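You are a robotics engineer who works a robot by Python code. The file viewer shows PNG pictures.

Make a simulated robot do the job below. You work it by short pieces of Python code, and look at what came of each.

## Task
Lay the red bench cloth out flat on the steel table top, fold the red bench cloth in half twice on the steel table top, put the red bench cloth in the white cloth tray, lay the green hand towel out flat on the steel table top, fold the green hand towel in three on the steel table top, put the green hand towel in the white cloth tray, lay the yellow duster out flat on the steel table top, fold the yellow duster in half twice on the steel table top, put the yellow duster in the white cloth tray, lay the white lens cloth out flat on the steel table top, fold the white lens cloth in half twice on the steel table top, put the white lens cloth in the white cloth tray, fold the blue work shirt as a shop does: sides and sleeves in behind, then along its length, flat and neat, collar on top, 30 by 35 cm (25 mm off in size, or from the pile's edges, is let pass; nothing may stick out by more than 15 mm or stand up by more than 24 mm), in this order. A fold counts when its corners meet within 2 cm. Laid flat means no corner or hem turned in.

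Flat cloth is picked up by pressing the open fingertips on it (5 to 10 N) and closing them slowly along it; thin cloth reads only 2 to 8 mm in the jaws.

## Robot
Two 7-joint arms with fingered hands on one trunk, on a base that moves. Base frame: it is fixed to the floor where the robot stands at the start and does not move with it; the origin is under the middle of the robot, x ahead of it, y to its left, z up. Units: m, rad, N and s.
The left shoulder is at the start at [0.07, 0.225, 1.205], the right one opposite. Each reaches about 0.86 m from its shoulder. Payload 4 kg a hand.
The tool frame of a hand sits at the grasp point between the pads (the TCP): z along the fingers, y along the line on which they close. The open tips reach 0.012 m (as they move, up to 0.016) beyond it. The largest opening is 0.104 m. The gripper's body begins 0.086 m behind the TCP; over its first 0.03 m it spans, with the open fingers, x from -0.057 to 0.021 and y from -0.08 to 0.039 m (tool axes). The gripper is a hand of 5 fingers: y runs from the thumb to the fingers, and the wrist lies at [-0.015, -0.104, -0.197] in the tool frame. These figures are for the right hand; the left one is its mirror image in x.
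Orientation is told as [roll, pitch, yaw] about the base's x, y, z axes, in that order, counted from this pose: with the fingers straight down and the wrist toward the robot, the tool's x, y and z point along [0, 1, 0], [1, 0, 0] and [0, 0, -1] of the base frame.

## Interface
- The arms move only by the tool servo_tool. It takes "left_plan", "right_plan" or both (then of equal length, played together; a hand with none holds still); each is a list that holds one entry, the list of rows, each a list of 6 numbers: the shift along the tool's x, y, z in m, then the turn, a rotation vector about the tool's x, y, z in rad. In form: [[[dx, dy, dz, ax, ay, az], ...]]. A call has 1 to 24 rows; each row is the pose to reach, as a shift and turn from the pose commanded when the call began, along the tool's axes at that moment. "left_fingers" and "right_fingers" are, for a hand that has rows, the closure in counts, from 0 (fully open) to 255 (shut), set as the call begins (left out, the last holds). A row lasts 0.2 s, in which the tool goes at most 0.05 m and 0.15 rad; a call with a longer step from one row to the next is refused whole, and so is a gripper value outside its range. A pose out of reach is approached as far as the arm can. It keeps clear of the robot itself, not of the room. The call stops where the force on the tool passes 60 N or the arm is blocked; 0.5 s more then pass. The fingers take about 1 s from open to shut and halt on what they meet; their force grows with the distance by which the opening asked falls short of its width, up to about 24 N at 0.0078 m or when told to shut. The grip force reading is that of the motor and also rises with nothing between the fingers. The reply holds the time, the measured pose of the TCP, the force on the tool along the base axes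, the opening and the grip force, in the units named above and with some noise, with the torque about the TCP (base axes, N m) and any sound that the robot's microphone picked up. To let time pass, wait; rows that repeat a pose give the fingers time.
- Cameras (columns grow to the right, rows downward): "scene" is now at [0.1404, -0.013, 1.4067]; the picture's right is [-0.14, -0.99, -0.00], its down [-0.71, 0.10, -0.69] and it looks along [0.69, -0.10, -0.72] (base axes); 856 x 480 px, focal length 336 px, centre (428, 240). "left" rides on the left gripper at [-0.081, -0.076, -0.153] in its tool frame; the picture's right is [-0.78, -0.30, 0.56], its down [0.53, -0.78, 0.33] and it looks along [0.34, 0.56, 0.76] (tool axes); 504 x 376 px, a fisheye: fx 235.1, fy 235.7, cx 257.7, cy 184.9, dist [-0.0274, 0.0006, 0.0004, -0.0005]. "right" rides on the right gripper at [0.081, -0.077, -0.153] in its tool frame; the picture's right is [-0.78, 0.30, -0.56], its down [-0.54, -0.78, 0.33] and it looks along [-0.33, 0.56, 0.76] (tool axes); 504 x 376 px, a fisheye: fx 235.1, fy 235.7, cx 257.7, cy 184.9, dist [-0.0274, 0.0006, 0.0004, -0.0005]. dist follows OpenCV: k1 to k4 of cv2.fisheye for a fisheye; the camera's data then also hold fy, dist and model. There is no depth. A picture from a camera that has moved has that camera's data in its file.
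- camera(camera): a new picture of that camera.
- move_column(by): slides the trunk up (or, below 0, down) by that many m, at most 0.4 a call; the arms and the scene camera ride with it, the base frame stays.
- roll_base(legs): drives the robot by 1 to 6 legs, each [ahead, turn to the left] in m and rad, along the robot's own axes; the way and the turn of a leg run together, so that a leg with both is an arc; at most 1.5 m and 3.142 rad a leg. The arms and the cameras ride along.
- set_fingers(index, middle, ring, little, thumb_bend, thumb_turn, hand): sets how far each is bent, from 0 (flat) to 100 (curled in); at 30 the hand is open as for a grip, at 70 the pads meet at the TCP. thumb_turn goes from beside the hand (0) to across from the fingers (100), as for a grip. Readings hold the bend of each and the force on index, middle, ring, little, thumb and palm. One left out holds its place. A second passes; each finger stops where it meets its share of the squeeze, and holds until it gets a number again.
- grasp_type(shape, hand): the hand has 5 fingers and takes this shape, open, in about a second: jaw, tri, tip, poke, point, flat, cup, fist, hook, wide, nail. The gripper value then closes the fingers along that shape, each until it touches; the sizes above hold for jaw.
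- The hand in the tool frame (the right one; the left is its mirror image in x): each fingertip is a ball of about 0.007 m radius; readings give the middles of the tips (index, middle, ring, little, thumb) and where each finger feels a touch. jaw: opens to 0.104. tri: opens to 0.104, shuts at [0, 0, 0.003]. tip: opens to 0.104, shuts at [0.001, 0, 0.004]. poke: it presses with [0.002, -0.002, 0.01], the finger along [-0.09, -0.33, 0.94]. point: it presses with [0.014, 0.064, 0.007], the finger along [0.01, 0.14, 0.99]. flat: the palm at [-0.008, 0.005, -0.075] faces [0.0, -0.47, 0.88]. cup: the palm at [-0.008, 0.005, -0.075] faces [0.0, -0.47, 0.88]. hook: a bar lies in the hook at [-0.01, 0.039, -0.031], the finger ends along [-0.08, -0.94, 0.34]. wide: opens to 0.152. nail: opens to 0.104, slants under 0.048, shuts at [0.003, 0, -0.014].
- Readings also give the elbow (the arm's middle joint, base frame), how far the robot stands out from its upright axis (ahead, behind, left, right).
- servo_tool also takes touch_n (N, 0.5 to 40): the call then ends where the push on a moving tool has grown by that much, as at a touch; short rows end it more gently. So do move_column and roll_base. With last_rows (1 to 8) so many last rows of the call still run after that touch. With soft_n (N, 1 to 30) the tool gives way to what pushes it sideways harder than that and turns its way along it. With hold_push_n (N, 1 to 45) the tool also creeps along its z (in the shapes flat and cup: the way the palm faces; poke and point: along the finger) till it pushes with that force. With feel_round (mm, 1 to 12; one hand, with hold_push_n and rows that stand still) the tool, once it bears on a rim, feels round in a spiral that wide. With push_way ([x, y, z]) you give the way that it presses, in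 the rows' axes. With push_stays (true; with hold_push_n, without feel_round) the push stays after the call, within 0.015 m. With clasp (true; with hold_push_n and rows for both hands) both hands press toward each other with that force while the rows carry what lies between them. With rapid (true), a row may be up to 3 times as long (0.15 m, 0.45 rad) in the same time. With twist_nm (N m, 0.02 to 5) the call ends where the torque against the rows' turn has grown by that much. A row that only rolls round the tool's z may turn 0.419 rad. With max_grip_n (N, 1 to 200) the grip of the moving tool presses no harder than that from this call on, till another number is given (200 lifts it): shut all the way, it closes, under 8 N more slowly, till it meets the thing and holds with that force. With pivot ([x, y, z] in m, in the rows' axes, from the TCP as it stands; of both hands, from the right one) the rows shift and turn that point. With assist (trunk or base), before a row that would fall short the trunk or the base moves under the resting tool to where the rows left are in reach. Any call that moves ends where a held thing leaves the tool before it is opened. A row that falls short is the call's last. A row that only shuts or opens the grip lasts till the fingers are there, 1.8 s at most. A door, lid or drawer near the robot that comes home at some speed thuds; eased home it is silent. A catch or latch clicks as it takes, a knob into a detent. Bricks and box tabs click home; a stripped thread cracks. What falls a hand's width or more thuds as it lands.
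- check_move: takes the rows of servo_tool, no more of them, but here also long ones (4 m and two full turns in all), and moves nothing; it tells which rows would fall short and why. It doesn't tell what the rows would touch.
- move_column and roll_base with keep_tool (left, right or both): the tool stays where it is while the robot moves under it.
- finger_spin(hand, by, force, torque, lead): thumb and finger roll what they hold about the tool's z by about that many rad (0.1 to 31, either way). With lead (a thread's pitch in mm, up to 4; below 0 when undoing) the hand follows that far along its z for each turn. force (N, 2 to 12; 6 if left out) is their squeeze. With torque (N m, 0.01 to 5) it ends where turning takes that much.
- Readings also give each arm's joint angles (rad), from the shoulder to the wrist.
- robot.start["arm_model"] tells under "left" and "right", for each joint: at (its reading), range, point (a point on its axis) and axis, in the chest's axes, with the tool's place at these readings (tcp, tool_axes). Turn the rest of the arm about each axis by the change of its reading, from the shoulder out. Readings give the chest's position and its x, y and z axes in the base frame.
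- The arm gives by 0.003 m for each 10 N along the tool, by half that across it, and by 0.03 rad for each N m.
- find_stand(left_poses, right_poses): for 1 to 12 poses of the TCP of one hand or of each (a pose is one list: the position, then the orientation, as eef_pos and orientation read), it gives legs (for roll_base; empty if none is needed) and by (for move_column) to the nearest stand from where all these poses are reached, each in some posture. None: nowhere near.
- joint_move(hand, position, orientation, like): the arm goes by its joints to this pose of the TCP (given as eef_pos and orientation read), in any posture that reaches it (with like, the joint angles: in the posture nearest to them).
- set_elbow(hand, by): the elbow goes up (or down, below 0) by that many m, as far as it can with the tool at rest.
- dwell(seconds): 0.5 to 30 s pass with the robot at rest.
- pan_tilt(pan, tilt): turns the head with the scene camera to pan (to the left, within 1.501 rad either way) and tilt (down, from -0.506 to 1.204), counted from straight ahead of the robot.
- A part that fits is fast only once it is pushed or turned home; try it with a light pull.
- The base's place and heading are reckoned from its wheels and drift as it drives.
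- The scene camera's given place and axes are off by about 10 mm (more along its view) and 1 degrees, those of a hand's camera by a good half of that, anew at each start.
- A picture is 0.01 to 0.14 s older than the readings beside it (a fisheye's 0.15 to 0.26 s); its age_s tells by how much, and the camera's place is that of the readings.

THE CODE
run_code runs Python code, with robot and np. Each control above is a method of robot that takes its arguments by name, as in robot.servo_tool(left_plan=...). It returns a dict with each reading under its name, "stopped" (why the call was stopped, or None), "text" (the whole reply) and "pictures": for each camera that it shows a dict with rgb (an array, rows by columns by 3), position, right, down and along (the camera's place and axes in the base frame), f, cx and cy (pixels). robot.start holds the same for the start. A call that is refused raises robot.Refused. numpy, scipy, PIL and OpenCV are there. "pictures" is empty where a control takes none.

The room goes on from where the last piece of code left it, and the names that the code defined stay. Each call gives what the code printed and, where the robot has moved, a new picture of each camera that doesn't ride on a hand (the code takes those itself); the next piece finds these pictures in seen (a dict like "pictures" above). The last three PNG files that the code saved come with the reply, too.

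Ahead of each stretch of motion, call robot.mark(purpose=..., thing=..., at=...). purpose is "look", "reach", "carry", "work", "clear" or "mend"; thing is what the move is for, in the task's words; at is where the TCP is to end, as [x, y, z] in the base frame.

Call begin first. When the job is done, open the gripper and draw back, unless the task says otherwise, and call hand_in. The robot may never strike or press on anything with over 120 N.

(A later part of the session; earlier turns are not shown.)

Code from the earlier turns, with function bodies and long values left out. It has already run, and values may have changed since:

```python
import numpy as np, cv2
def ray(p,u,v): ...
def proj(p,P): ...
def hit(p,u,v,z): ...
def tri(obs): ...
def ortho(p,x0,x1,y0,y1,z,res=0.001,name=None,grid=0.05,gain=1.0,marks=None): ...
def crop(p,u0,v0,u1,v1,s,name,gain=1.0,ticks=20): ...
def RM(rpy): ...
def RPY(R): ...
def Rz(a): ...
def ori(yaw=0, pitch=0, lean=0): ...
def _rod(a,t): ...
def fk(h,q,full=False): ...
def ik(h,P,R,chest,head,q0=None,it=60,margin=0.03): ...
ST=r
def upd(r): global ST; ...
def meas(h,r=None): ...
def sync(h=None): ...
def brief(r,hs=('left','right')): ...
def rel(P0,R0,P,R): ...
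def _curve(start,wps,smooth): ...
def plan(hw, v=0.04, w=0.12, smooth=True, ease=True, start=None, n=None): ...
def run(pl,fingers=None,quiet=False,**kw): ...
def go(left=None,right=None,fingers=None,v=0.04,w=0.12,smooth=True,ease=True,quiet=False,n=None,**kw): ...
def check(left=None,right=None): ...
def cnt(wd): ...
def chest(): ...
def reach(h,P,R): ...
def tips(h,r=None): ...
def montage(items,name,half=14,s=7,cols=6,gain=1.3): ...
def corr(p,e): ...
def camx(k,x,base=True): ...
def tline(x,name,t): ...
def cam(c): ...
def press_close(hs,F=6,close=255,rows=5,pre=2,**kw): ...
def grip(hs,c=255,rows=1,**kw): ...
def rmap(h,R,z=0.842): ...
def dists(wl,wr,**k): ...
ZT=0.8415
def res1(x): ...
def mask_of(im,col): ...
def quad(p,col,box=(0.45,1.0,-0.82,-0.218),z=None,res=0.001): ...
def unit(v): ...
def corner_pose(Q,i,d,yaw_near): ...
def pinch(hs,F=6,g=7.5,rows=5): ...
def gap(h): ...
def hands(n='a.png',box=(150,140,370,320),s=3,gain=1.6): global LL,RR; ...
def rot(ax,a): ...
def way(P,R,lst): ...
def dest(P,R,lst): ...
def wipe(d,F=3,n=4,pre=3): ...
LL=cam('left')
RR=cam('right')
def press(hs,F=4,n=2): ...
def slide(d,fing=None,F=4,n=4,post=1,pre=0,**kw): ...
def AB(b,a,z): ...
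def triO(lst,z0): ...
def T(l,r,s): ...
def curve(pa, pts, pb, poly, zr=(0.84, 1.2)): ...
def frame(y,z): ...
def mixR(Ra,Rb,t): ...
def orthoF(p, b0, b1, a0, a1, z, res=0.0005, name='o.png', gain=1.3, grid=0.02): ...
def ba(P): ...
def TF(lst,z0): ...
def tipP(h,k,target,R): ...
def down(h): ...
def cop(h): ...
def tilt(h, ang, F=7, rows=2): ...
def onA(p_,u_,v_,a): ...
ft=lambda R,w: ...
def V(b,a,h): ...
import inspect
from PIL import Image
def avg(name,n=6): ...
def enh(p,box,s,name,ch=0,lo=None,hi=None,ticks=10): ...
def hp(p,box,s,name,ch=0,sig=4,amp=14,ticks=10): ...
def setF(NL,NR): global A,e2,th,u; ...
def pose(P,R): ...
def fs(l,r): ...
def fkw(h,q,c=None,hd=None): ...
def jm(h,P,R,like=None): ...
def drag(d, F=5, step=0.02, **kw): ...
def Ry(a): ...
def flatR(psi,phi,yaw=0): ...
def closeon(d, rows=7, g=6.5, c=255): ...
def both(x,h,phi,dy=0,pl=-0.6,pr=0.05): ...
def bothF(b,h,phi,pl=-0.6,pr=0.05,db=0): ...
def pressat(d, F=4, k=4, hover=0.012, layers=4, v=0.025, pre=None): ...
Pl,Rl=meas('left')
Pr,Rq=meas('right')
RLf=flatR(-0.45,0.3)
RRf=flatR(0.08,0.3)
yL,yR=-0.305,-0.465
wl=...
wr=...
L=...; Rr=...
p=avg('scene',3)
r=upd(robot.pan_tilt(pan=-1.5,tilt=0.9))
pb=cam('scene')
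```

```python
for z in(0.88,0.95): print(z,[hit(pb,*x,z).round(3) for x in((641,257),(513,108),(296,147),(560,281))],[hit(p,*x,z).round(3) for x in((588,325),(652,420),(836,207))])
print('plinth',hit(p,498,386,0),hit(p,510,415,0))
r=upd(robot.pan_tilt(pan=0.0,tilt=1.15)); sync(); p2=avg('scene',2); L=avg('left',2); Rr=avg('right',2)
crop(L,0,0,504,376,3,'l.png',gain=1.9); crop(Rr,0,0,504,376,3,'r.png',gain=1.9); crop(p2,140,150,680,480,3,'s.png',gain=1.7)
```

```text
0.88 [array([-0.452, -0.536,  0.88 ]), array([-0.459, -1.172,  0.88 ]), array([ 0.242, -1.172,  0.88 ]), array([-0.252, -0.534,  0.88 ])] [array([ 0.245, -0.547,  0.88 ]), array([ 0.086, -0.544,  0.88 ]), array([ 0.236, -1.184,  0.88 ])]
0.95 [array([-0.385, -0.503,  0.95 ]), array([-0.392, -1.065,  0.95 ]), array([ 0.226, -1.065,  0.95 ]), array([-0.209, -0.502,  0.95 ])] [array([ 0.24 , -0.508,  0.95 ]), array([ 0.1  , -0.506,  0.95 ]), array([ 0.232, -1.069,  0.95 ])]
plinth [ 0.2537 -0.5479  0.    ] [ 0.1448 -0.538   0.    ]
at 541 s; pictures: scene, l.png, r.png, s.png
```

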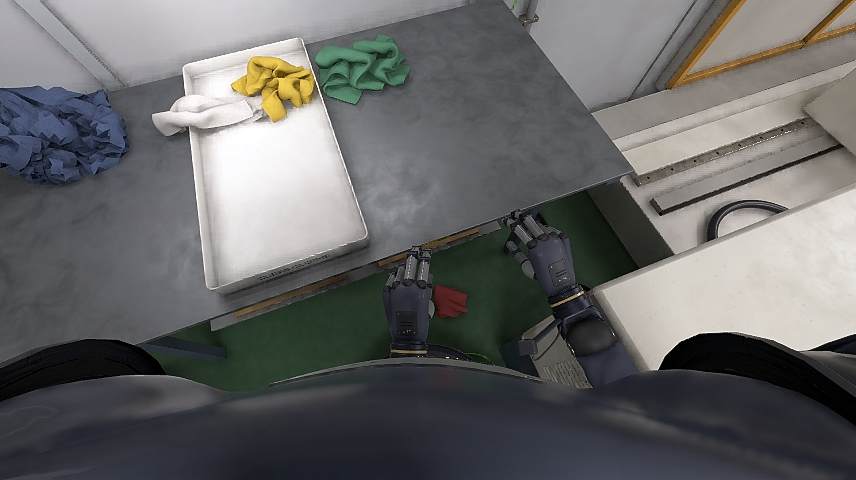

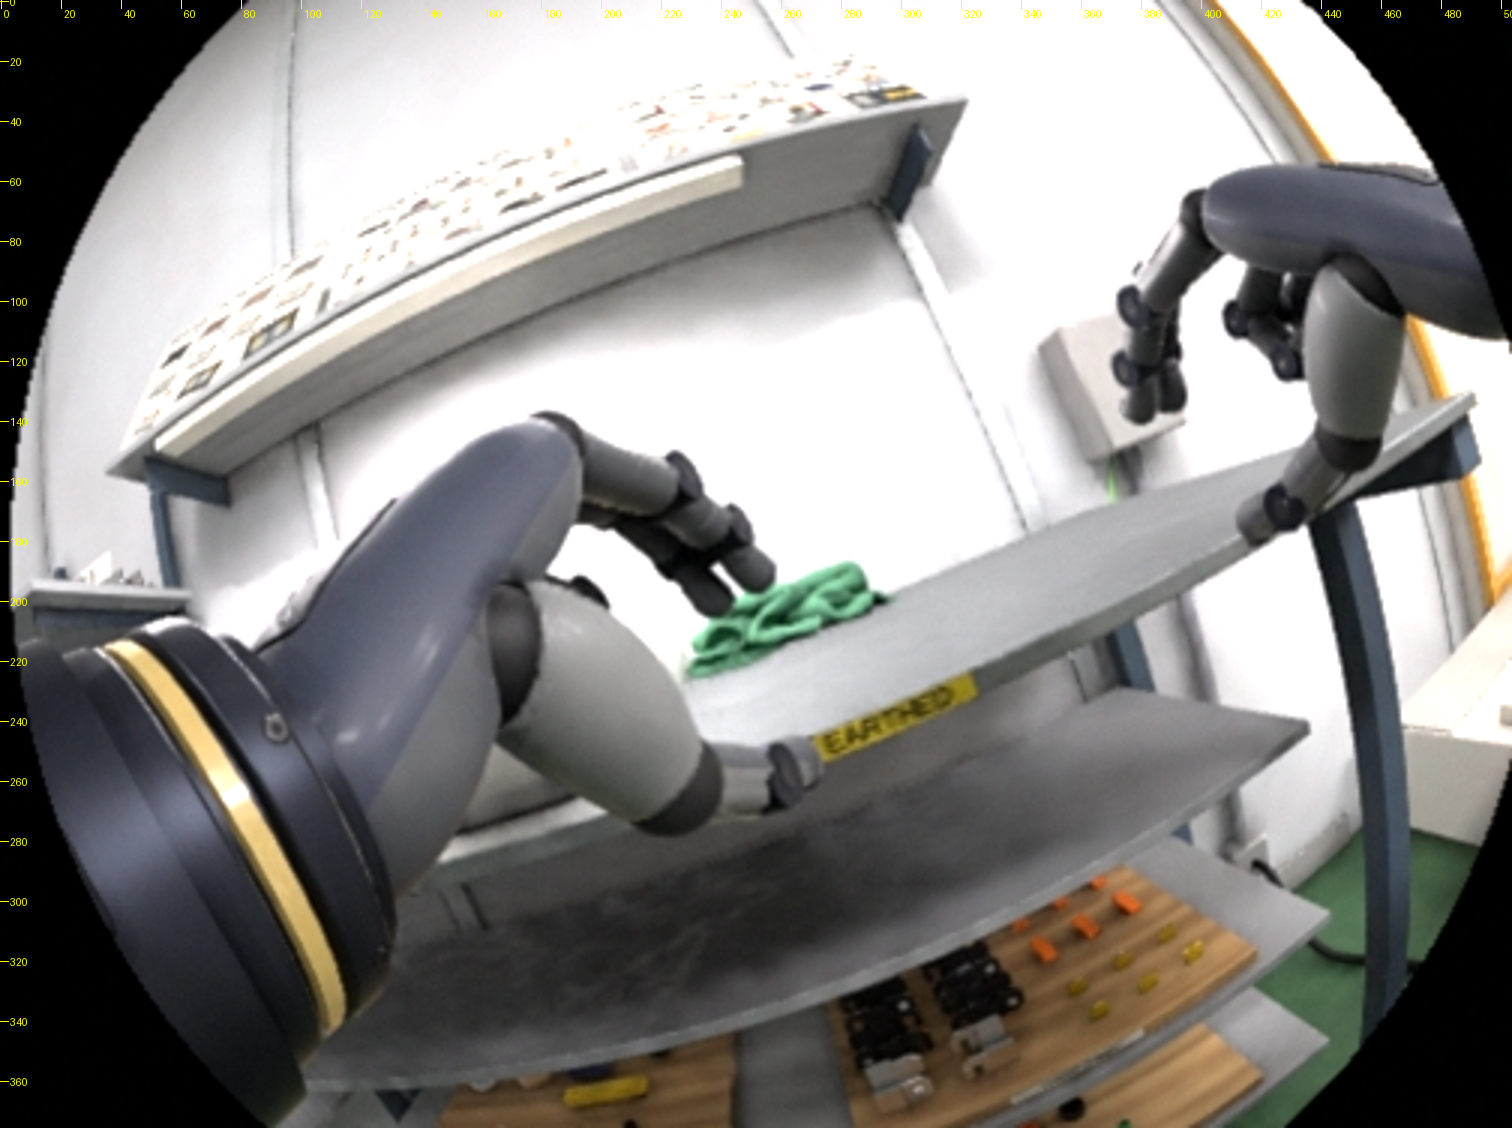

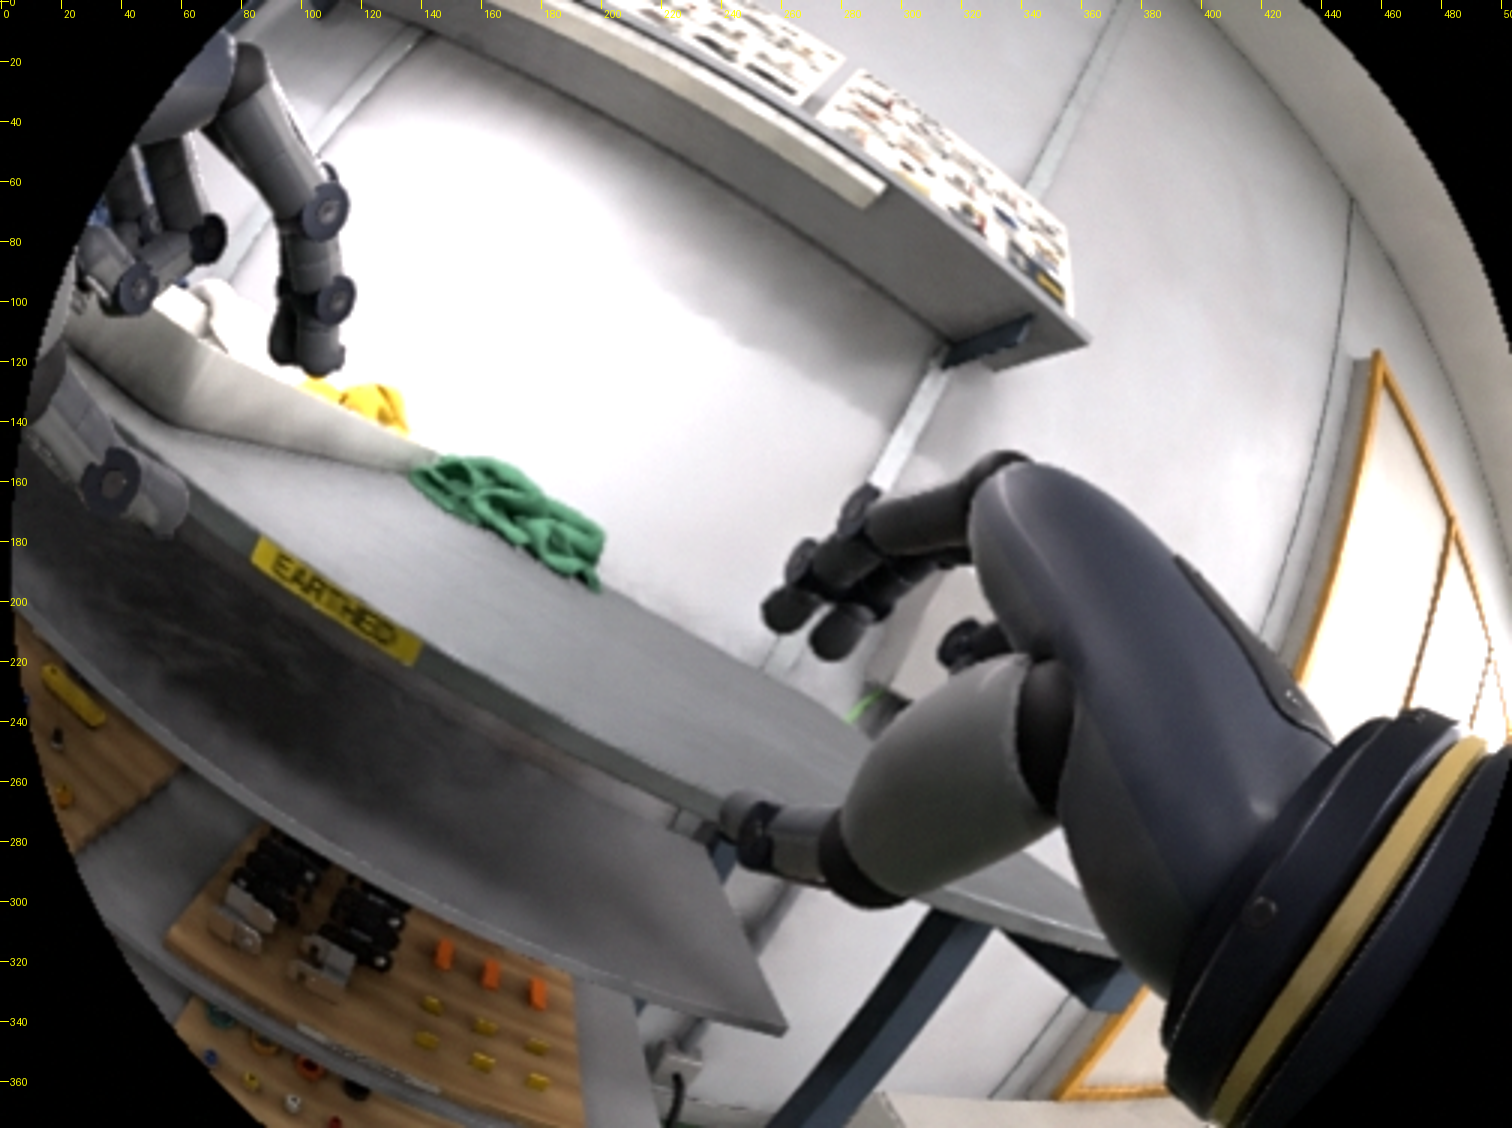

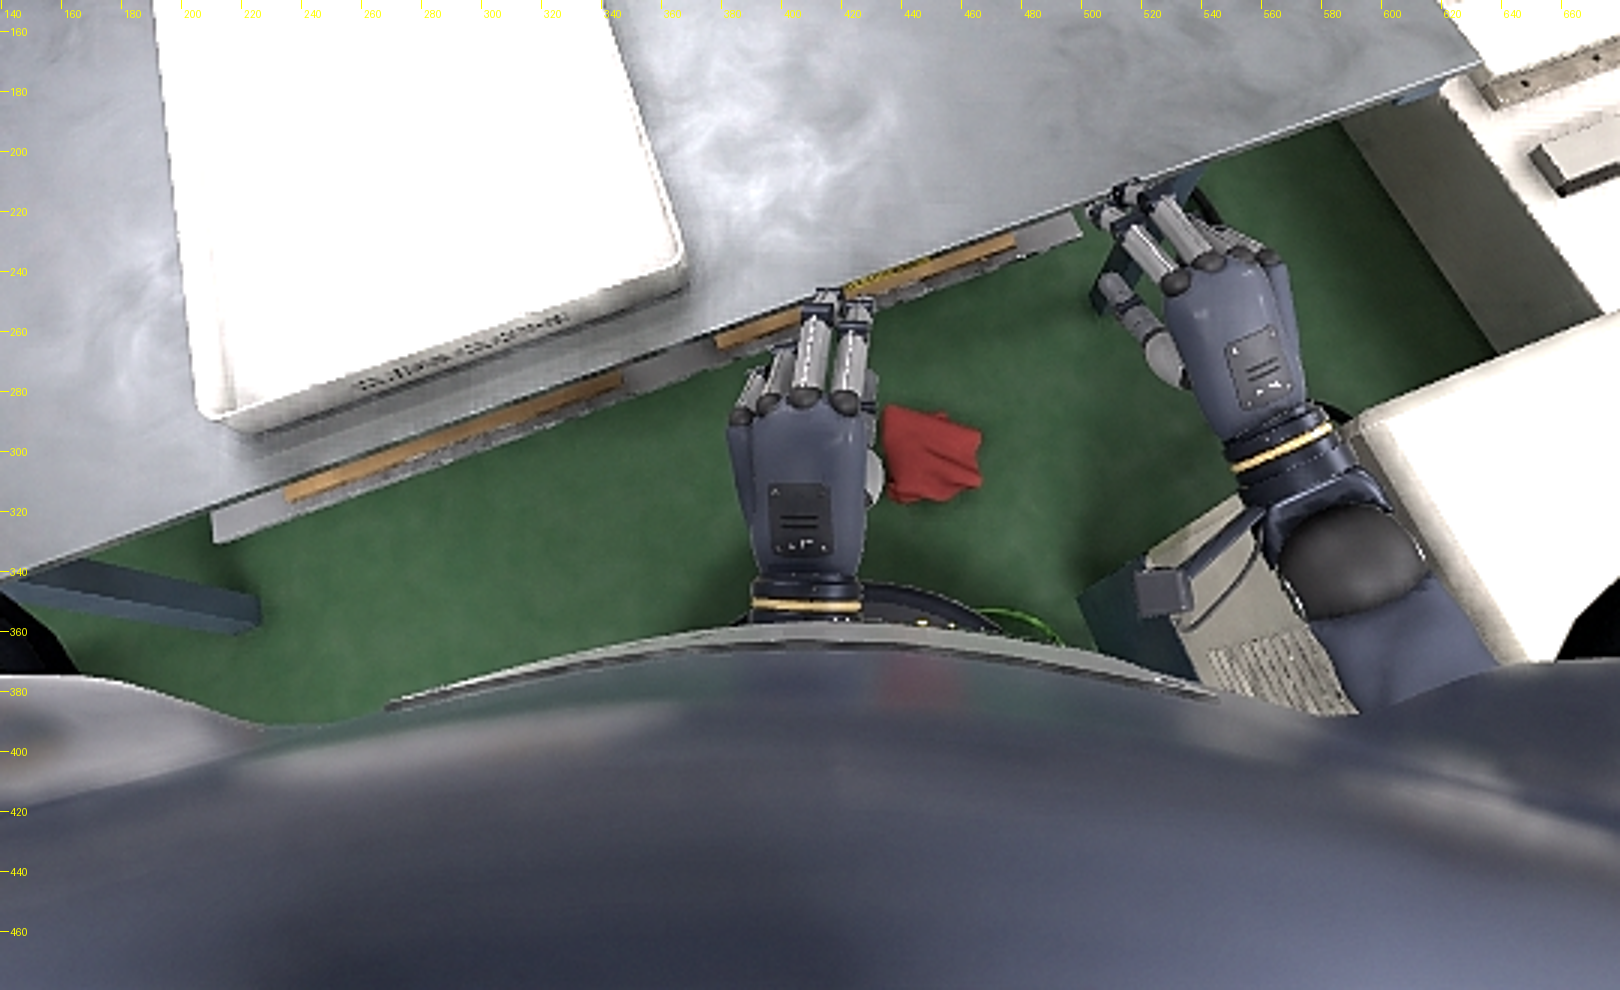

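```python
print(tri([(L,436,241),(Rr,262,343)]))
print(tri([(L,443,347),(p2,500,228)]),tri([(L,443,304),(p2,500,228)]))
def ray(p,u_,v_):
    o=np.array(p['position']); a=hit(p,u_,v_,o[2]-0.3); return o,unit(a-o)
o,d=ray(L,443,304); P1=tri([(L,436,241),(Rr,262,343)])[0]; t=(P1[0]-o[0])/d[0]; print(o+t*d)
print('cloth',[hit(p2,*x,0.008).round(3) for x in((434,284.5),(467,292.5),(467,312),(438,317))])
print('legs',hit(p2,506,255,0),hit(p2,222,361,0))
print(ST['text'][-700:])
```

```text
(array([ 0.7172, -0.7676,  0.5718]), [0.0004, 0.0004])
(array([ 0.7222, -0.7732,  0.0742]), [0.0017, 0.0017]) (array([ 0.5532, -0.606 ,  0.5066]), [0.0087, 0.0087])
Traceback (most recent call last):
  File "code211", line 5, in ray
    o=np.array(p['position']); a=hit(p,u_,v_,o[2]-0.3); return o,unit(a-o)
                                 ~~~^^^^^^^^^^^^^^^^^^
  File "code211", line 5, in ray
    o=np.array(p['position']); a=hit(p,u_,v_,o[2]-0.3); return o,unit(a-o)
                                 ~~~^^^^^^^^^^^^^^^^^^
  File "code211", line 5, in ray
    o=np.array(p['position']); a=hit(p,u_,v_,o[2]-0.3); return o,unit(a-o)
                                 ~~~^^^^^^^^^^^^^^^^^^
RecursionError: maximum recursion depth exceeded
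at 541 s; pictures: none, as the robot has not moved
```

```python
import dis,gc,linecache
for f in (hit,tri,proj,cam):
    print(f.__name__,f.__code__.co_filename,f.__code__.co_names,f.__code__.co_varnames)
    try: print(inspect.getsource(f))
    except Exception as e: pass
olds=[o for o in gc.get_objects() if isinstance(o,type(hit)) and o.__name__=='ray']; print(olds,[o.__code__.co_filename for o in olds])
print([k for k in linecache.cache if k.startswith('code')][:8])
dis.dis(hit); dis.dis(proj)
print({k:v for k,v in L.items() if k not in('rgb','f32')})
```

```text
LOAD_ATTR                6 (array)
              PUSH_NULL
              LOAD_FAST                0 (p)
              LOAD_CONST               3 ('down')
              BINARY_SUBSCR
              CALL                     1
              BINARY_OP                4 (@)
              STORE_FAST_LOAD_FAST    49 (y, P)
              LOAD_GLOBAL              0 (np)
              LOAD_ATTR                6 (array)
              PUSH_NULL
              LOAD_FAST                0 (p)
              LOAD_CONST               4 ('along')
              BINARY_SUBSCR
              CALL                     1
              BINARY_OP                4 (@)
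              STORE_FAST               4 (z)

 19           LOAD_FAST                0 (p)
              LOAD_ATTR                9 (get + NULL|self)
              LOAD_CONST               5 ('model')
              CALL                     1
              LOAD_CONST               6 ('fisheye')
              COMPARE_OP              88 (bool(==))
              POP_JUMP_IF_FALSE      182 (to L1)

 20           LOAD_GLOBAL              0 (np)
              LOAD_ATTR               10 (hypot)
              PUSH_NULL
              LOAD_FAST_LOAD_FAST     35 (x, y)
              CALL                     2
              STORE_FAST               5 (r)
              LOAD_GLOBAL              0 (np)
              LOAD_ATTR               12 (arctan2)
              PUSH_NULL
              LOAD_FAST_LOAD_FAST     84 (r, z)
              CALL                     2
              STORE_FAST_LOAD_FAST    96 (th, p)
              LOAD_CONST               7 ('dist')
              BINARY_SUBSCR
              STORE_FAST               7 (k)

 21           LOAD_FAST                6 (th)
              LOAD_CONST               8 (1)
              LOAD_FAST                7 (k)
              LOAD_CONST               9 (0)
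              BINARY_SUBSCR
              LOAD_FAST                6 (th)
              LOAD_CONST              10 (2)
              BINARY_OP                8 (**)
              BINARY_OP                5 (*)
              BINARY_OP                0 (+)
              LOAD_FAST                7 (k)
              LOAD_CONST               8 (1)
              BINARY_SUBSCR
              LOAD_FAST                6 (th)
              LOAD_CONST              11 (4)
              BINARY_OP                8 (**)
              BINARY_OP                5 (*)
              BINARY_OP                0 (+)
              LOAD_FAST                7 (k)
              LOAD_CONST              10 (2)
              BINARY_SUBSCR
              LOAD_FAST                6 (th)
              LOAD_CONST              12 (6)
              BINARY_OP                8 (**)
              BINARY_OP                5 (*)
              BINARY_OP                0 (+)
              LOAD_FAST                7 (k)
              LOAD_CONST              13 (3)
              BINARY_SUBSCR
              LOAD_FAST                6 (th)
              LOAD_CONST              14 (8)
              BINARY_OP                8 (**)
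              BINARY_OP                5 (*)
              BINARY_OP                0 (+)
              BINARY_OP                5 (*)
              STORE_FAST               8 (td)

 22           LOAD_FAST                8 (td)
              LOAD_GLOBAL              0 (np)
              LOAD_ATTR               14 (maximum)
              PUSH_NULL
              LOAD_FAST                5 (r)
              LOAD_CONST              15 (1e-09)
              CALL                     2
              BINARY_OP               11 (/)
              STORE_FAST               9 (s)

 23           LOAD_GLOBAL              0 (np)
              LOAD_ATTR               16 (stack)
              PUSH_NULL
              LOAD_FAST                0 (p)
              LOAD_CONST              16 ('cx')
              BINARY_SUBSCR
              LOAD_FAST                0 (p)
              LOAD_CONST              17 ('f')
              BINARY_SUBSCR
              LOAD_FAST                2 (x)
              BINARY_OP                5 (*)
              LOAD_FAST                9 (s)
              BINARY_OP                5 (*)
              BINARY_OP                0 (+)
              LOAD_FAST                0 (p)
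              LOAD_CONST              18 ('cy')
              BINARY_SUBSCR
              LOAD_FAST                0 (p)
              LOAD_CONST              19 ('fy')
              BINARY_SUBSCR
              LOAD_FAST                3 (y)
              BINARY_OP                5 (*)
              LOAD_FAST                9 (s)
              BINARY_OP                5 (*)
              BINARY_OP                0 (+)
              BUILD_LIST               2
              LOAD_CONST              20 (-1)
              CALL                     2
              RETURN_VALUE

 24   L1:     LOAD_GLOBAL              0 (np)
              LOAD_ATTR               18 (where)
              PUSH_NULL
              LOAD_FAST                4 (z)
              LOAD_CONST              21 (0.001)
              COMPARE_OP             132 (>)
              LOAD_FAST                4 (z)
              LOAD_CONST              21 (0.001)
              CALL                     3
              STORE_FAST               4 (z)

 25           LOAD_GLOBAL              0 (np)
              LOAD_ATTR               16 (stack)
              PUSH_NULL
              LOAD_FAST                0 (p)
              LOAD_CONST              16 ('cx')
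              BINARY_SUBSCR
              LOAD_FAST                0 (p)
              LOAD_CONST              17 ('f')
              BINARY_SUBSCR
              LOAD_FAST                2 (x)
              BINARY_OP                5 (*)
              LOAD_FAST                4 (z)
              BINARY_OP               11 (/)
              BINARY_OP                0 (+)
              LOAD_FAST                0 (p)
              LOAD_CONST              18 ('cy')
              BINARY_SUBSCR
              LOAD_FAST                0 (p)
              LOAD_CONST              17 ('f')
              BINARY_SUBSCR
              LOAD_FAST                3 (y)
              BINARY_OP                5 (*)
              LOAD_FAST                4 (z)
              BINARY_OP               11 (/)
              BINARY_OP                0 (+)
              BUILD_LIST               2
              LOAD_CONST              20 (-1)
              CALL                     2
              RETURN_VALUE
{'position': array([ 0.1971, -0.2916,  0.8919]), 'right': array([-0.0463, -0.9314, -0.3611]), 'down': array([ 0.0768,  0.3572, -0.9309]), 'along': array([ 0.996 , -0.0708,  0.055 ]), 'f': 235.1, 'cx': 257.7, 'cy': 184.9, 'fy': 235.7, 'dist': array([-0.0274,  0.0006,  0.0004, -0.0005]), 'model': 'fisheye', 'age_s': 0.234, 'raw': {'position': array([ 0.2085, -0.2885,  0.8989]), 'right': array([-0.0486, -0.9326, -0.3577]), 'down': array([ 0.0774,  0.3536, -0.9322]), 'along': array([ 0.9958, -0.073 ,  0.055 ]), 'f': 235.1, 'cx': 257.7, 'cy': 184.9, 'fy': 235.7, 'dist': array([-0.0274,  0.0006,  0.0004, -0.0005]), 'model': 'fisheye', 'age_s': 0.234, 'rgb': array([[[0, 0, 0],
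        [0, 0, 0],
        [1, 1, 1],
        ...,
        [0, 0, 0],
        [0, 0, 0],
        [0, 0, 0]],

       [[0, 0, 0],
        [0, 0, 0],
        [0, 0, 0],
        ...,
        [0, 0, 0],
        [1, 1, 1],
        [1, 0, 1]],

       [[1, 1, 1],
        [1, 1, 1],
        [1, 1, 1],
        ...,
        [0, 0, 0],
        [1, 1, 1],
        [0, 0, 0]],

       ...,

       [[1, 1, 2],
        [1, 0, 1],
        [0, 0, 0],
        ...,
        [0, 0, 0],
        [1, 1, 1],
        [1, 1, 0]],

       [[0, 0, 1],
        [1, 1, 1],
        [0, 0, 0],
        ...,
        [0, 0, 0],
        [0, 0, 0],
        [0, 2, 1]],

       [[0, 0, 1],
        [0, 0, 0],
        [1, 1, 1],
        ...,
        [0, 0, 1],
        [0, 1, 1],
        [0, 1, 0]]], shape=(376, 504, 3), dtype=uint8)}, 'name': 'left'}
at 541 s; pictures: none, as the robot has not moved
```

```python
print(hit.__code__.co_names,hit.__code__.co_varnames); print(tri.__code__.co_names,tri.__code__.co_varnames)
print([(i.opname,i.argrepr) for i in dis.get_instructions(hit)][:16])
def _dir(p,u_,v_):
    x=(u_-p['cx'])/p['f']; y=(v_-p['cy'])/p.get('fy',p['f'])
    if p.get('model')=='fisheye':
        td=np.hypot(x,y); k=p['dist']; t=td
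        for _ in range(10): t=td/(1+k[0]*t**2+k[1]*t**4+k[2]*t**6+k[3]*t**8)
        s=np.sin(t)/max(td,1e-9); c_=np.array([x*s,y*s,np.cos(t)])
    else: c_=np.array([x,y,1.0])
    d=c_[0]*np.array(p['right'])+c_[1]*np.array(p['down'])+c_[2]*np.array(p['along']); return d/np.linalg.norm(d)
for form in (0,1):
    ray=(lambda p,a,b:(np.array(p['position']),_dir(p,a,b))) if form==0 else _dir
    try:
        P_=tri([(L,436,241),(Rr,262,343)])[0]; h_=hit(p,445,340,0.01); print(form,P_,h_)
        if np.linalg.norm(P_-[0.7172,-0.7676,0.5718])<0.001: break
    except Exception as e: print(form,e)
P1=P_
o,d=np.array(L['position']),_dir(L,443,304); print(o+(P1[0]-o[0])/d[0]*d)
print('cloth',[hit(p2,*x,0.008).round(3) for x in((434,284.5),(467,292.5),(467,312),(438,317))])
print('legs',hit(p2,506,255,0),hit(p2,222,361,0))
```

```text
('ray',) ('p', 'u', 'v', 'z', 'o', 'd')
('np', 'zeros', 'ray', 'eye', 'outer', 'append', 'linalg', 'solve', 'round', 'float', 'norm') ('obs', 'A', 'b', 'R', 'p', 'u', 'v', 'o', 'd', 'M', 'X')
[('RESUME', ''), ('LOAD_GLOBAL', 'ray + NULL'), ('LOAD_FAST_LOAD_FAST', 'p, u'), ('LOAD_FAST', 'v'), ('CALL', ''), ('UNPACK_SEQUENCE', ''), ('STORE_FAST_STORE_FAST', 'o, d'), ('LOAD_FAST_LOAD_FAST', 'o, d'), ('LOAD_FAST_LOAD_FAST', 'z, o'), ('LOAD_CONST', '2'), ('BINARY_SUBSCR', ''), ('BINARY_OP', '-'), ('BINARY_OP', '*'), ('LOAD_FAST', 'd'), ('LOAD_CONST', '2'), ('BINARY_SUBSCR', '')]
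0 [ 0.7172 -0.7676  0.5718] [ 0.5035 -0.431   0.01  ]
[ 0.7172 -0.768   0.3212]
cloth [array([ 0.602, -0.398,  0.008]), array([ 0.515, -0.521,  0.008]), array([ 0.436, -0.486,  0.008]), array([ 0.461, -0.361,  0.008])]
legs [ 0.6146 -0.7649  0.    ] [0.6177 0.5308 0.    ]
at 541 s; pictures: none, as the robot has not moved
```

```python
c,hd=chest(); print(proj(pb,np.array([[-0.21,-0.43,0.94],[-0.21,-0.43,0.5]])))
for tP,o_ in(((0.37,-0.35,1.33),ori(-0.1,-2.4,0)),((0.39,-0.33,1.27),ori(0.15,-2.1,0))):
  for seed in([0.2,0.05,0.1,2.2,0,0,0],[0.2,0.15,-0.3,2.2,0,0,0.3]):
    q,e,el=ik('right',np.array(tP),o_,c,hd,q0=np.array(seed,float)); P_,R_,pts=fkw('right',q); print(np.round(q,2),round(e,4)); print(pts[[1,3,5]].round(2).tolist())
c2=c-np.array([0,0,0.77])
for tP,yaw in(((0.50,-0.41,0.012),-0.9),((0.58,-0.41,0.012),-0.9),((0.45,-0.47,0.012),-1.1)):
    q,e,el=ik('left',np.array(tP),ori(yaw,0,-0.1),c2,hd,q0=np.array([0.6,0.6,-1.0,1.7,0.3,-0.9,1.0])); print(np.round(q,2),round(e,4),np.round(el,2))
```

```text
[[580.889  318.2996]
 [525.1028 390.2185]]
[-0.23 -0.07 -0.46  2.33 -0.19  0.91 -0.07] 0.0001
[[0.08, -0.4, 1.29], [0.04, -0.35, 0.96], [0.31, -0.36, 1.11]]
[-0.26 -0.12 -0.44  2.33 -0.25  0.92 -0.  ] 0.0
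[[0.08, -0.4, 1.29], [0.04, -0.34, 0.97], [0.31, -0.36, 1.11]]
[-0.34  0.12 -0.51  2.35 -0.09  0.75  0.04] 0.0001
[[0.08, -0.4, 1.29], [-0.01, -0.4, 0.97], [0.28, -0.36, 1.08]]
[-0.37  0.07 -0.48  2.35 -0.17  0.76  0.13] 0.0
[[0.08, -0.4, 1.29], [-0.02, -0.38, 0.97], [0.28, -0.36, 1.08]]
[ 0.59  0.23 -1.29  1.49  0.26 -0.93  0.81] 0.0002 [0.44 0.   0.25]
[ 0.72  0.22 -1.29  1.28  0.47 -0.79  0.66] 0.0 [ 0.47 -0.01  0.28]
[ 0.65  0.07 -1.38  1.36  0.35 -0.87  0.68] 0.0001 [ 0.44 -0.05  0.26]
at 541 s; pictures: none, as the robot has not moved
```

```python
tP=np.array([0.38,-0.345,1.33]); Rt=ori(-0.1,-2.4,0)
q,e,el=ik('right',tP,Rt,c,hd,q0=np.array([-0.2,-0.05,-0.45,2.3,-0.2,0.9,-0.05])); q0=np.array(ST['right_joint angles'])
for t in(0,0.1,0.3,0.6,1):
    P_,R_,pts=fkw('right',q0+(q-q0)*t); print(t,P_.round(2),pts[[3,5]].round(2).tolist())
robot.mark(purpose='mend',thing='red bench cloth',at=list(tP))
r=jm('right',tP,Rt,like=q); print(r['stands out'])
```

```text
0 [ 0.4  -0.46  0.88] [[-0.1, -0.45, 1.02], [0.18, -0.49, 0.89]]
0.1 [ 0.42 -0.44  0.93] [[-0.09, -0.44, 1.01], [0.2, -0.47, 0.91]]
0.3 [ 0.45 -0.4   1.02] [[-0.06, -0.42, 0.99], [0.24, -0.44, 0.94]]
0.6 [ 0.45 -0.37  1.16] [[-0.02, -0.39, 0.97], [0.29, -0.4, 1.01]]
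1 [ 0.38 -0.35  1.33] [[0.05, -0.35, 0.96], [0.32, -0.35, 1.11]]
right p [0.3809, -0.3458, 1.3296] o [3.138, -0.742, 3.039] F [-0.8, 1.0, -0.5] w 0.044 gf 0.1 ff [0.0, 0.0, 0.0, 0.1, 0.0, 0.0] el [0.1675, -0.6129, 1.043]
t 543.1 stopped None 
[0.527, 0.572, -1.227, 2.297, 0.812, 1.255, -1.204]
[0.36, 0.27, 0.373, 0.459]
at 543 s; pictures: scene
```

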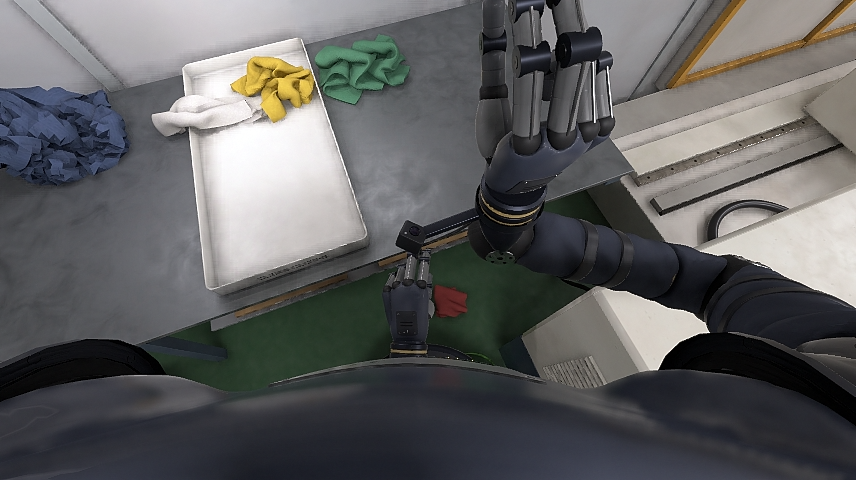

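```python
r=upd(robot.set_elbow(hand='right',by=-0.12)); sync(); brief(r,['right']); print(r['right_joint angles'],r['stands out'],r['text'][-300:])
```

```text
right p [0.3797, -0.3452, 1.3302] o [3.141, -0.741, 3.04] F [0.6, 0.9, -0.4] w 0.044 gf 0.1 ff [0.0, 0.0, 0.0, 0.0, 0.0, 0.0] el [0.0682, -0.4424, 0.9557]
t 544.7 stopped None 
[-0.056, 0.155, -0.637, 2.299, 0.164, 0.899, -0.48] [0.359, 0.27, 0.373, 0.339]  [-0.782, 0.158]
robot x, y, heading: [0.0975, -0.172, -0.366]
stands out: [0.359, 0.27, 0.373, 0.339]
chest position: [0.0989, -0.172, 1.2879]
chest axes: [[0.9348, -0.3551, -0.0002], [0.3551, 0.9348, 0.0002], [0.0001, -0.0003, 1.0]]
head pan, tilt: [0.0, 1.152]
stops so far: 5, the hardest at 80 N
at 545 s; pictures: scene
```

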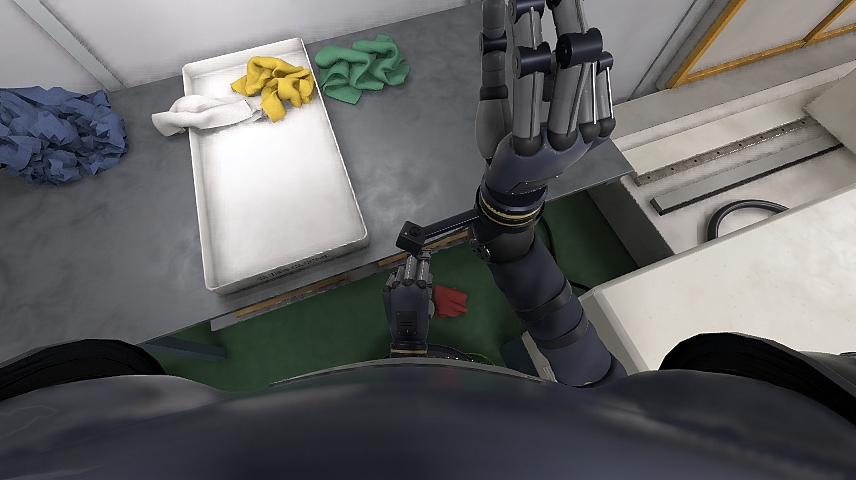

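```python
go(right=[(np.array([0.39,-0.29,1.31]),ori(-0.25,-2.4,0))],v=0.03); print(ST['stands out'],ST['right_joint angles'])
```

```text
right p [0.3883, -0.2875, 1.3103] o [3.136, -0.74, 2.897] F [0.2, 0.3, -0.9] w 0.044 gf 0.0 ff [0.1, 0.1, 0.0, 0.0, 0.0, 0.0] el [0.0762, -0.4047, 0.9574]
t 545.6 stopped None 
[0.349, 0.27, 0.373, 0.308] [-0.065, 0.044, -0.803, 2.169, 0.058, 0.977, -0.719]
at 546 s; pictures: scene
```

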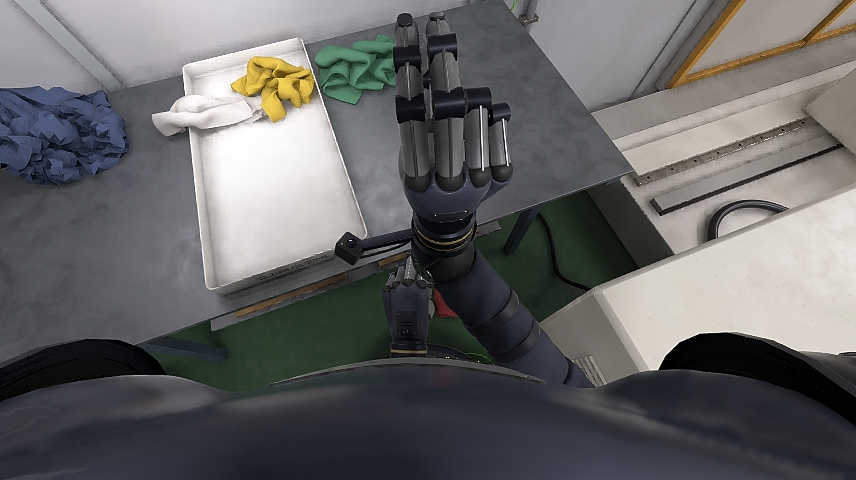

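```python
robot.mark(purpose='mend',thing='red bench cloth',at=[0.50,-0.40,0.10])
r=upd(robot.move_column(by=-0.4)); sync(); brief(r); print(r['chest position'],r['stands out'])
if r['stopped'] is None:
    Pl,Rl=meas('left'); Rt=ori(-0.95,-0.1,-0.1)
    wl=[(np.array([0.45,-0.33,0.475]),mixR(Rl,Rt,0.5)),(np.array([0.49,-0.38,0.47]),Rt)]
    r=check(left=wl)
    if 'fall short' not in r['text']:
        go(left=wl,v=0.04); print(ST['stands out'],ST['right_elbow'],ST['left_joint angles'])
L=avg('left',2); crop(L,0,0,504,376,2,'l.png',gain=1.9)
```

```text
left p [0.3977, -0.2903, 0.4758] o [-0.402, -1.038, -0.084] F [0.7, -0.1, -0.6] w 0.0429 gf 0.1 ff [0.0, 0.1, 0.1, 0.1, 0.0, 0.1] el [0.2052, 0.1125, 0.5771]
right p [0.3877, -0.2873, 0.9119] o [3.141, -0.743, 2.9] F [-0.8, 0.0, -0.5] w 0.044 gf 0.0 ff [0.0, 0.1, 0.0, 0.0, 0.0, 0.1] el [0.0747, -0.4042, 0.5618]
t 551.1 stopped None 
[0.0993, -0.1722, 0.8904] [0.35, 0.27, 0.373, 0.308]
every row is in reach
left fingertips at the last pose, as now bent (base frame): [[0.501, -0.408, 0.47], [0.514, -0.4, 0.469], [0.508, -0.352, 0.522], [0.517, -0.344, 0.527], [0.473, -0.356, 0.465]]
left p [0.4897, -0.3792, 0.4719] o [-0.1, -0.102, -0.943] F [-0.2, 0.1, -0.1] w 0.0429 gf 0.1 ff [0.0, 0.0, 0.1, 0.0, 0.0, 0.0] el [0.4125, 0.0462, 0.6061]
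t 553.9 stopped None 
[0.501, 0.27, 0.385, 0.308] [0.0747, -0.4042, 0.5618] [0.447, 0.326, -1.066, 1.874, 0.225, -1.107, 0.632]
at 554 s; pictures: scene, l.png
```

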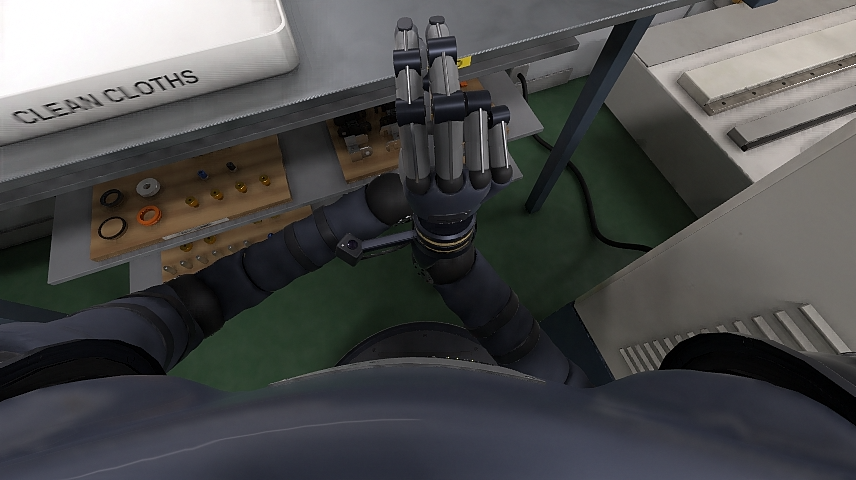

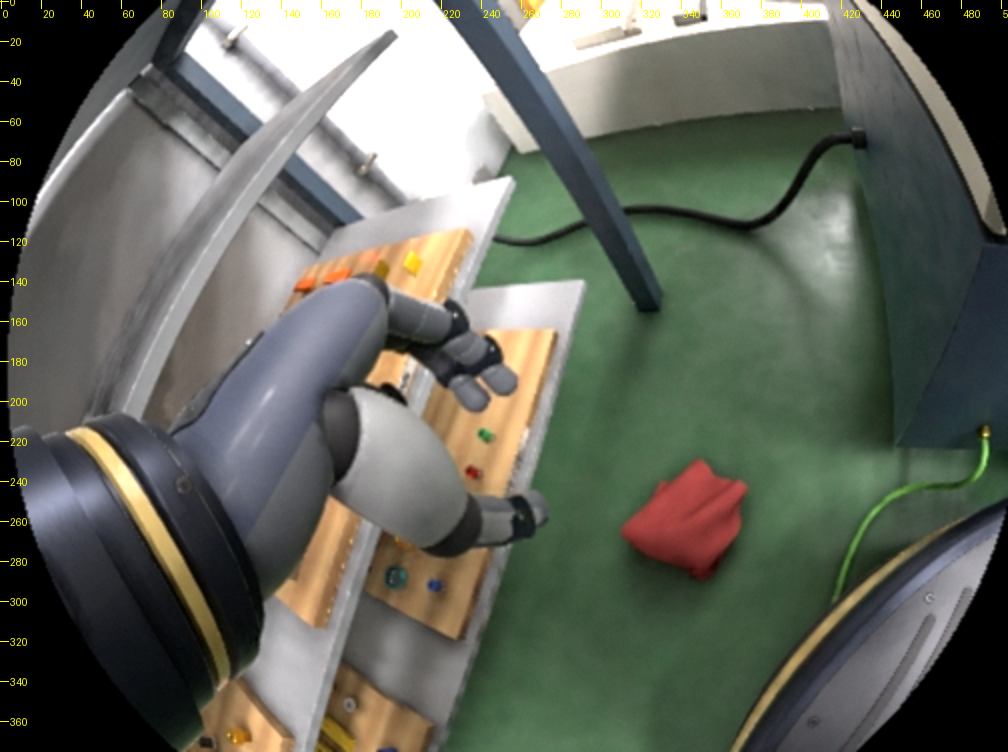

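```python
r=upd(robot.move_column(by=-0.33)); sync(); brief(r); print(r['chest position'],r['stands out'],r['trunk travel left (down, up)'])
L=avg('left',4); crop(L,200,110,480,376,4,'l.png',gain=1.9)
```

```text
left p [0.489, -0.3797, 0.257] o [-0.097, -0.102, -0.95] F [-0.6, 0.4, 0.2] w 0.0429 gf 0.1 ff [0.0, 0.0, 0.1, 0.0, 0.1, 0.0] el [0.4173, 0.0446, 0.3903]
right p [0.3887, -0.2877, 0.6943] o [3.138, -0.743, 2.899] F [-0.4, -0.1, 0.4] w 0.044 gf 0.1 ff [0.0, 0.0, 0.0, 0.0, 0.0, 0.0] el [0.079, -0.4054, 0.3406]
t 557.1 stopped None 
[0.0993, -0.1711, 0.672] [0.501, 0.27, 0.387, 0.308] [-0.166, 0.774]
at 557 s; pictures: scene, l.png
```

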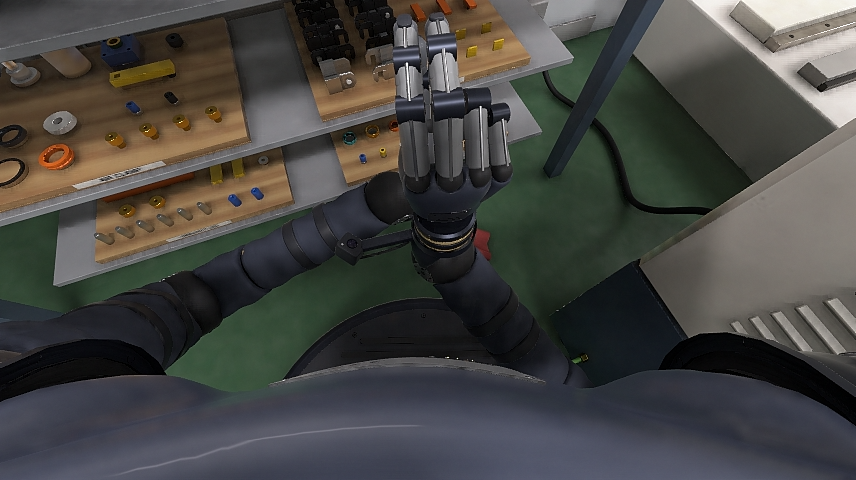

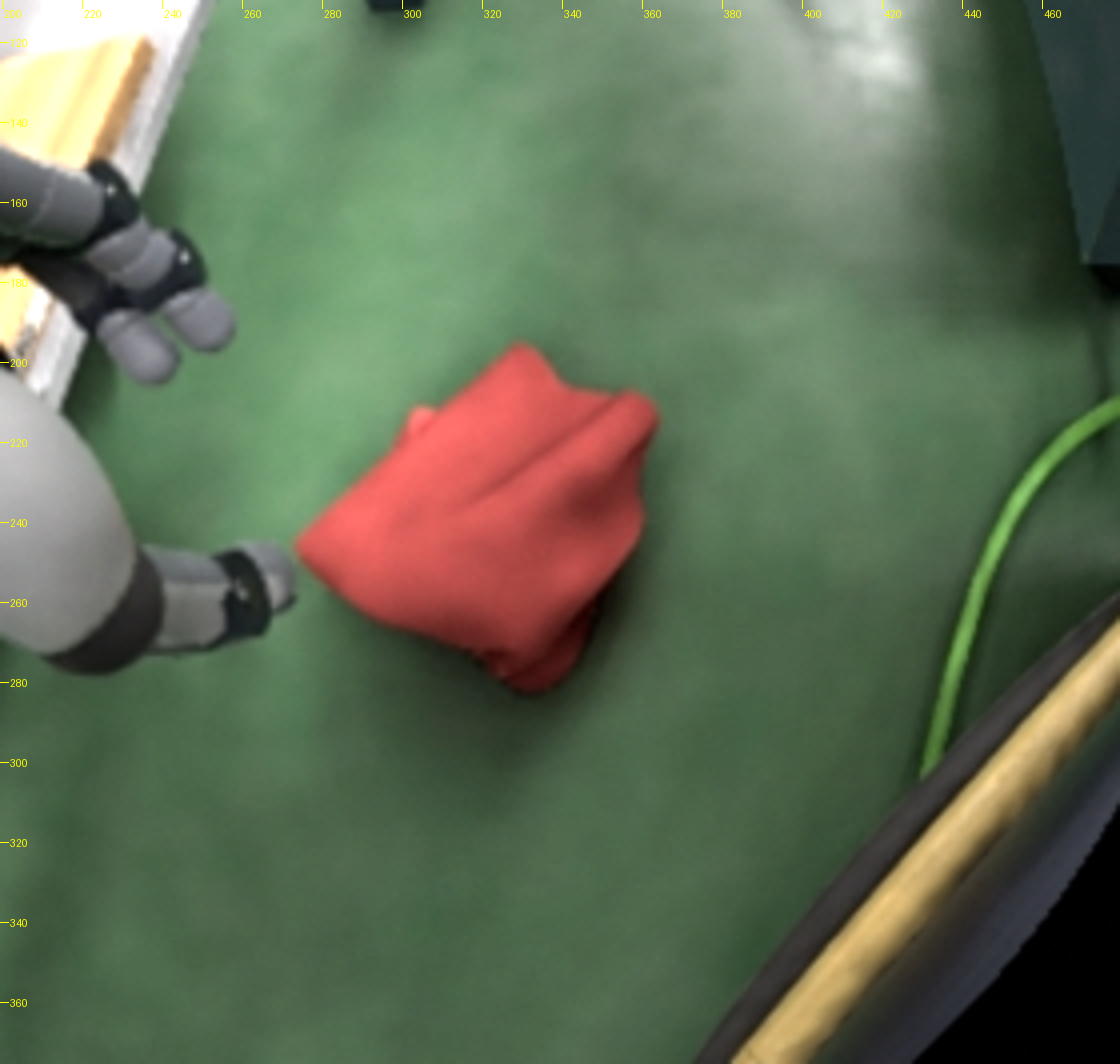

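```python
print(r['text'][-500:])
print([hit(L,*x,0.01).round(3) for x in((274,246),(304,211),(330,196),(362,212),(358,245),(333,282))])
for R_ in(ori(-0.95,-0.1,-0.1),ori(-1.1,-0.35,0)):
    for P in((0.56,-0.47,0.012),(0.47,-0.48,0.02),(0.59,-0.40,0.012)): q=check(left=[(np.array(P),R_)])
```

```text
right_elbow: [0.079, -0.4054, 0.3406]
right hand out of reach, approached as far as the arm can: row 1 (row 1: the arm would meet the robot's body; short by 0.114 m and 0.0 rad)
trunk travel left (down, up): [-0.166, 0.774]
robot x, y, heading: [0.0975, -0.172, -0.366]
stands out: [0.501, 0.27, 0.387, 0.308]
chest position: [0.0993, -0.1711, 0.672]
chest axes: [[0.9348, -0.3551, -0.0001], [0.3551, 0.9348, 0.0], [0.0001, 0.0, 1.0]]
head pan, tilt: [0.0, 1.152]
stops so far: 5, the hardest at 80 N
[array([ 0.605, -0.404,  0.01 ]), array([ 0.559, -0.483,  0.01 ]), array([ 0.511, -0.518,  0.01 ]), array([ 0.442, -0.488,  0.01 ]), array([ 0.441, -0.427,  0.01 ]), array([ 0.471, -0.357,  0.01 ])]
left hand would fall short: row 1 (row 1: the arm would meet the robot's body; short by 0.025 m and 0.0 rad; the last pose is in reach with the trunk moved by -0.1 m; with assist the robot looks for a place from which the rows are in reach)
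left fingertips at the last pose, as now bent (base frame): [[0.569, -0.499, 0.011], [0.583, -0.49, 0.01], [0.577, -0.443, 0.063], [0.586, -0.434, 0.068], [0.542, -0.446, 0.005]]
left hand would fall short: row 1 (row 1: the arm would meet the robot's body; short by 0.017 m and 0.0 rad; the last pose is in reach with the trunk moved by -0.05 m; with assist the robot looks for a place from which the rows are in reach)
left fingertips at the last pose, as now bent (base frame): [[0.48, -0.509, 0.02], [0.493, -0.501, 0.018], [0.487, -0.453, 0.071], [0.496, -0.445, 0.077], [0.452, -0.456, 0.014]]
every row is in reach
left fingertips at the last pose, as now bent (base frame): [[0.599, -0.429, 0.011], [0.613, -0.42, 0.009], [0.607, -0.372, 0.062], [0.616, -0.364, 0.068], [0.572, -0.376, 0.005]]
left hand would fall short: row 1 (row 1: the arm would meet the robot's body; short by 0.029 m and 0.035 rad; the last pose is in reach with the trunk moved by -0.1 m; with assist the robot looks for a place from which the rows are in reach)
left fingertips at the last pose, as now bent (base frame): [[0.565, -0.499, 0.018], [0.58, -0.493, 0.018], [0.57, -0.436, 0.061], [0.579, -0.428, 0.067], [0.547, -0.446, -0.002]]
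left hand would fall short: row 1 (row 1: the arm would meet the robot's body; short by 0.009 m and 0.017 rad; the last pose is in reach with the trunk moved by -0.05 m; with assist the robot looks for a place from which the rows are in reach)
left fingertips at the last pose, as now bent (base frame): [[0.475, -0.509, 0.026], [0.49, -0.503, 0.026], [0.48, -0.446, 0.069], [0.489, -0.438, 0.075], [0.457, -0.456, 0.007]]
every row is in reach
left fingertips at the last pose, as now bent (base frame): [[0.595, -0.429, 0.017], [0.61, -0.423, 0.018], [0.6, -0.366, 0.06], [0.608, -0.358, 0.066], [0.577, -0.376, -0.002]]
at 557 s; pictures: scene
```

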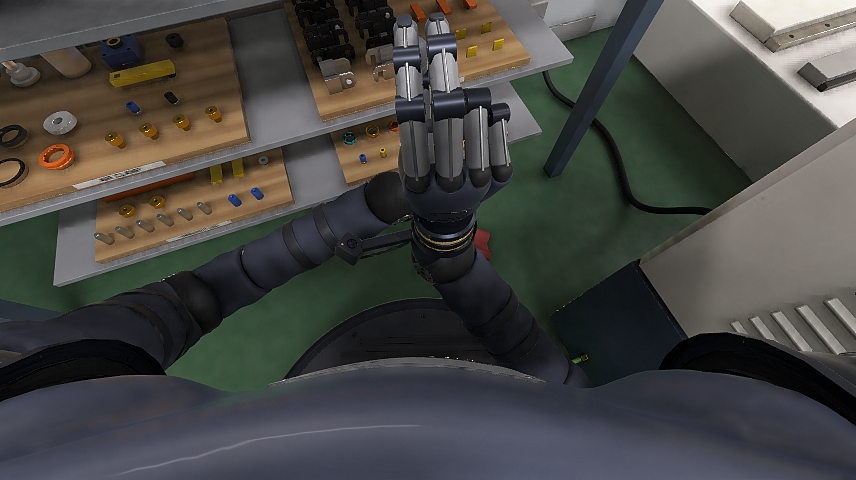

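```python
Rg=ori(-1.35,0,-0.1); g=np.array([0.582,-0.408,0.06])
r=check(left=[(np.array([0.55,-0.40,0.15]),mixR(meas('left')[1],Rg,0.6)),(g,Rg),(np.array([0.582,-0.408,0.008]),Rg)])
if 'fall short' not in r['text']:
    go(left=[(np.array([0.55,-0.40,0.15]),mixR(meas('left')[1],Rg,0.6)),(g,Rg)],v=0.035,fingers={'left':cnt(0.05)})
    L2=avg('left',4); crop(L2,200,110,480,376,4,'l.png',gain=1.9)
```

```text
left hand would fall short: row 3 (row 3: the arm is stretched; short by 0.035 m and 0.0 rad; the last pose is in reach with the trunk moved by -0.15 m; with assist the robot looks for a place from which the rows are in reach)
left fingertips at the last pose, as now bent (base frame): [[0.579, -0.438, 0.004], [0.595, -0.436, 0.002], [0.61, -0.395, 0.059], [0.621, -0.391, 0.065], [0.574, -0.379, 0.004]]
at 557 s; pictures: scene
```

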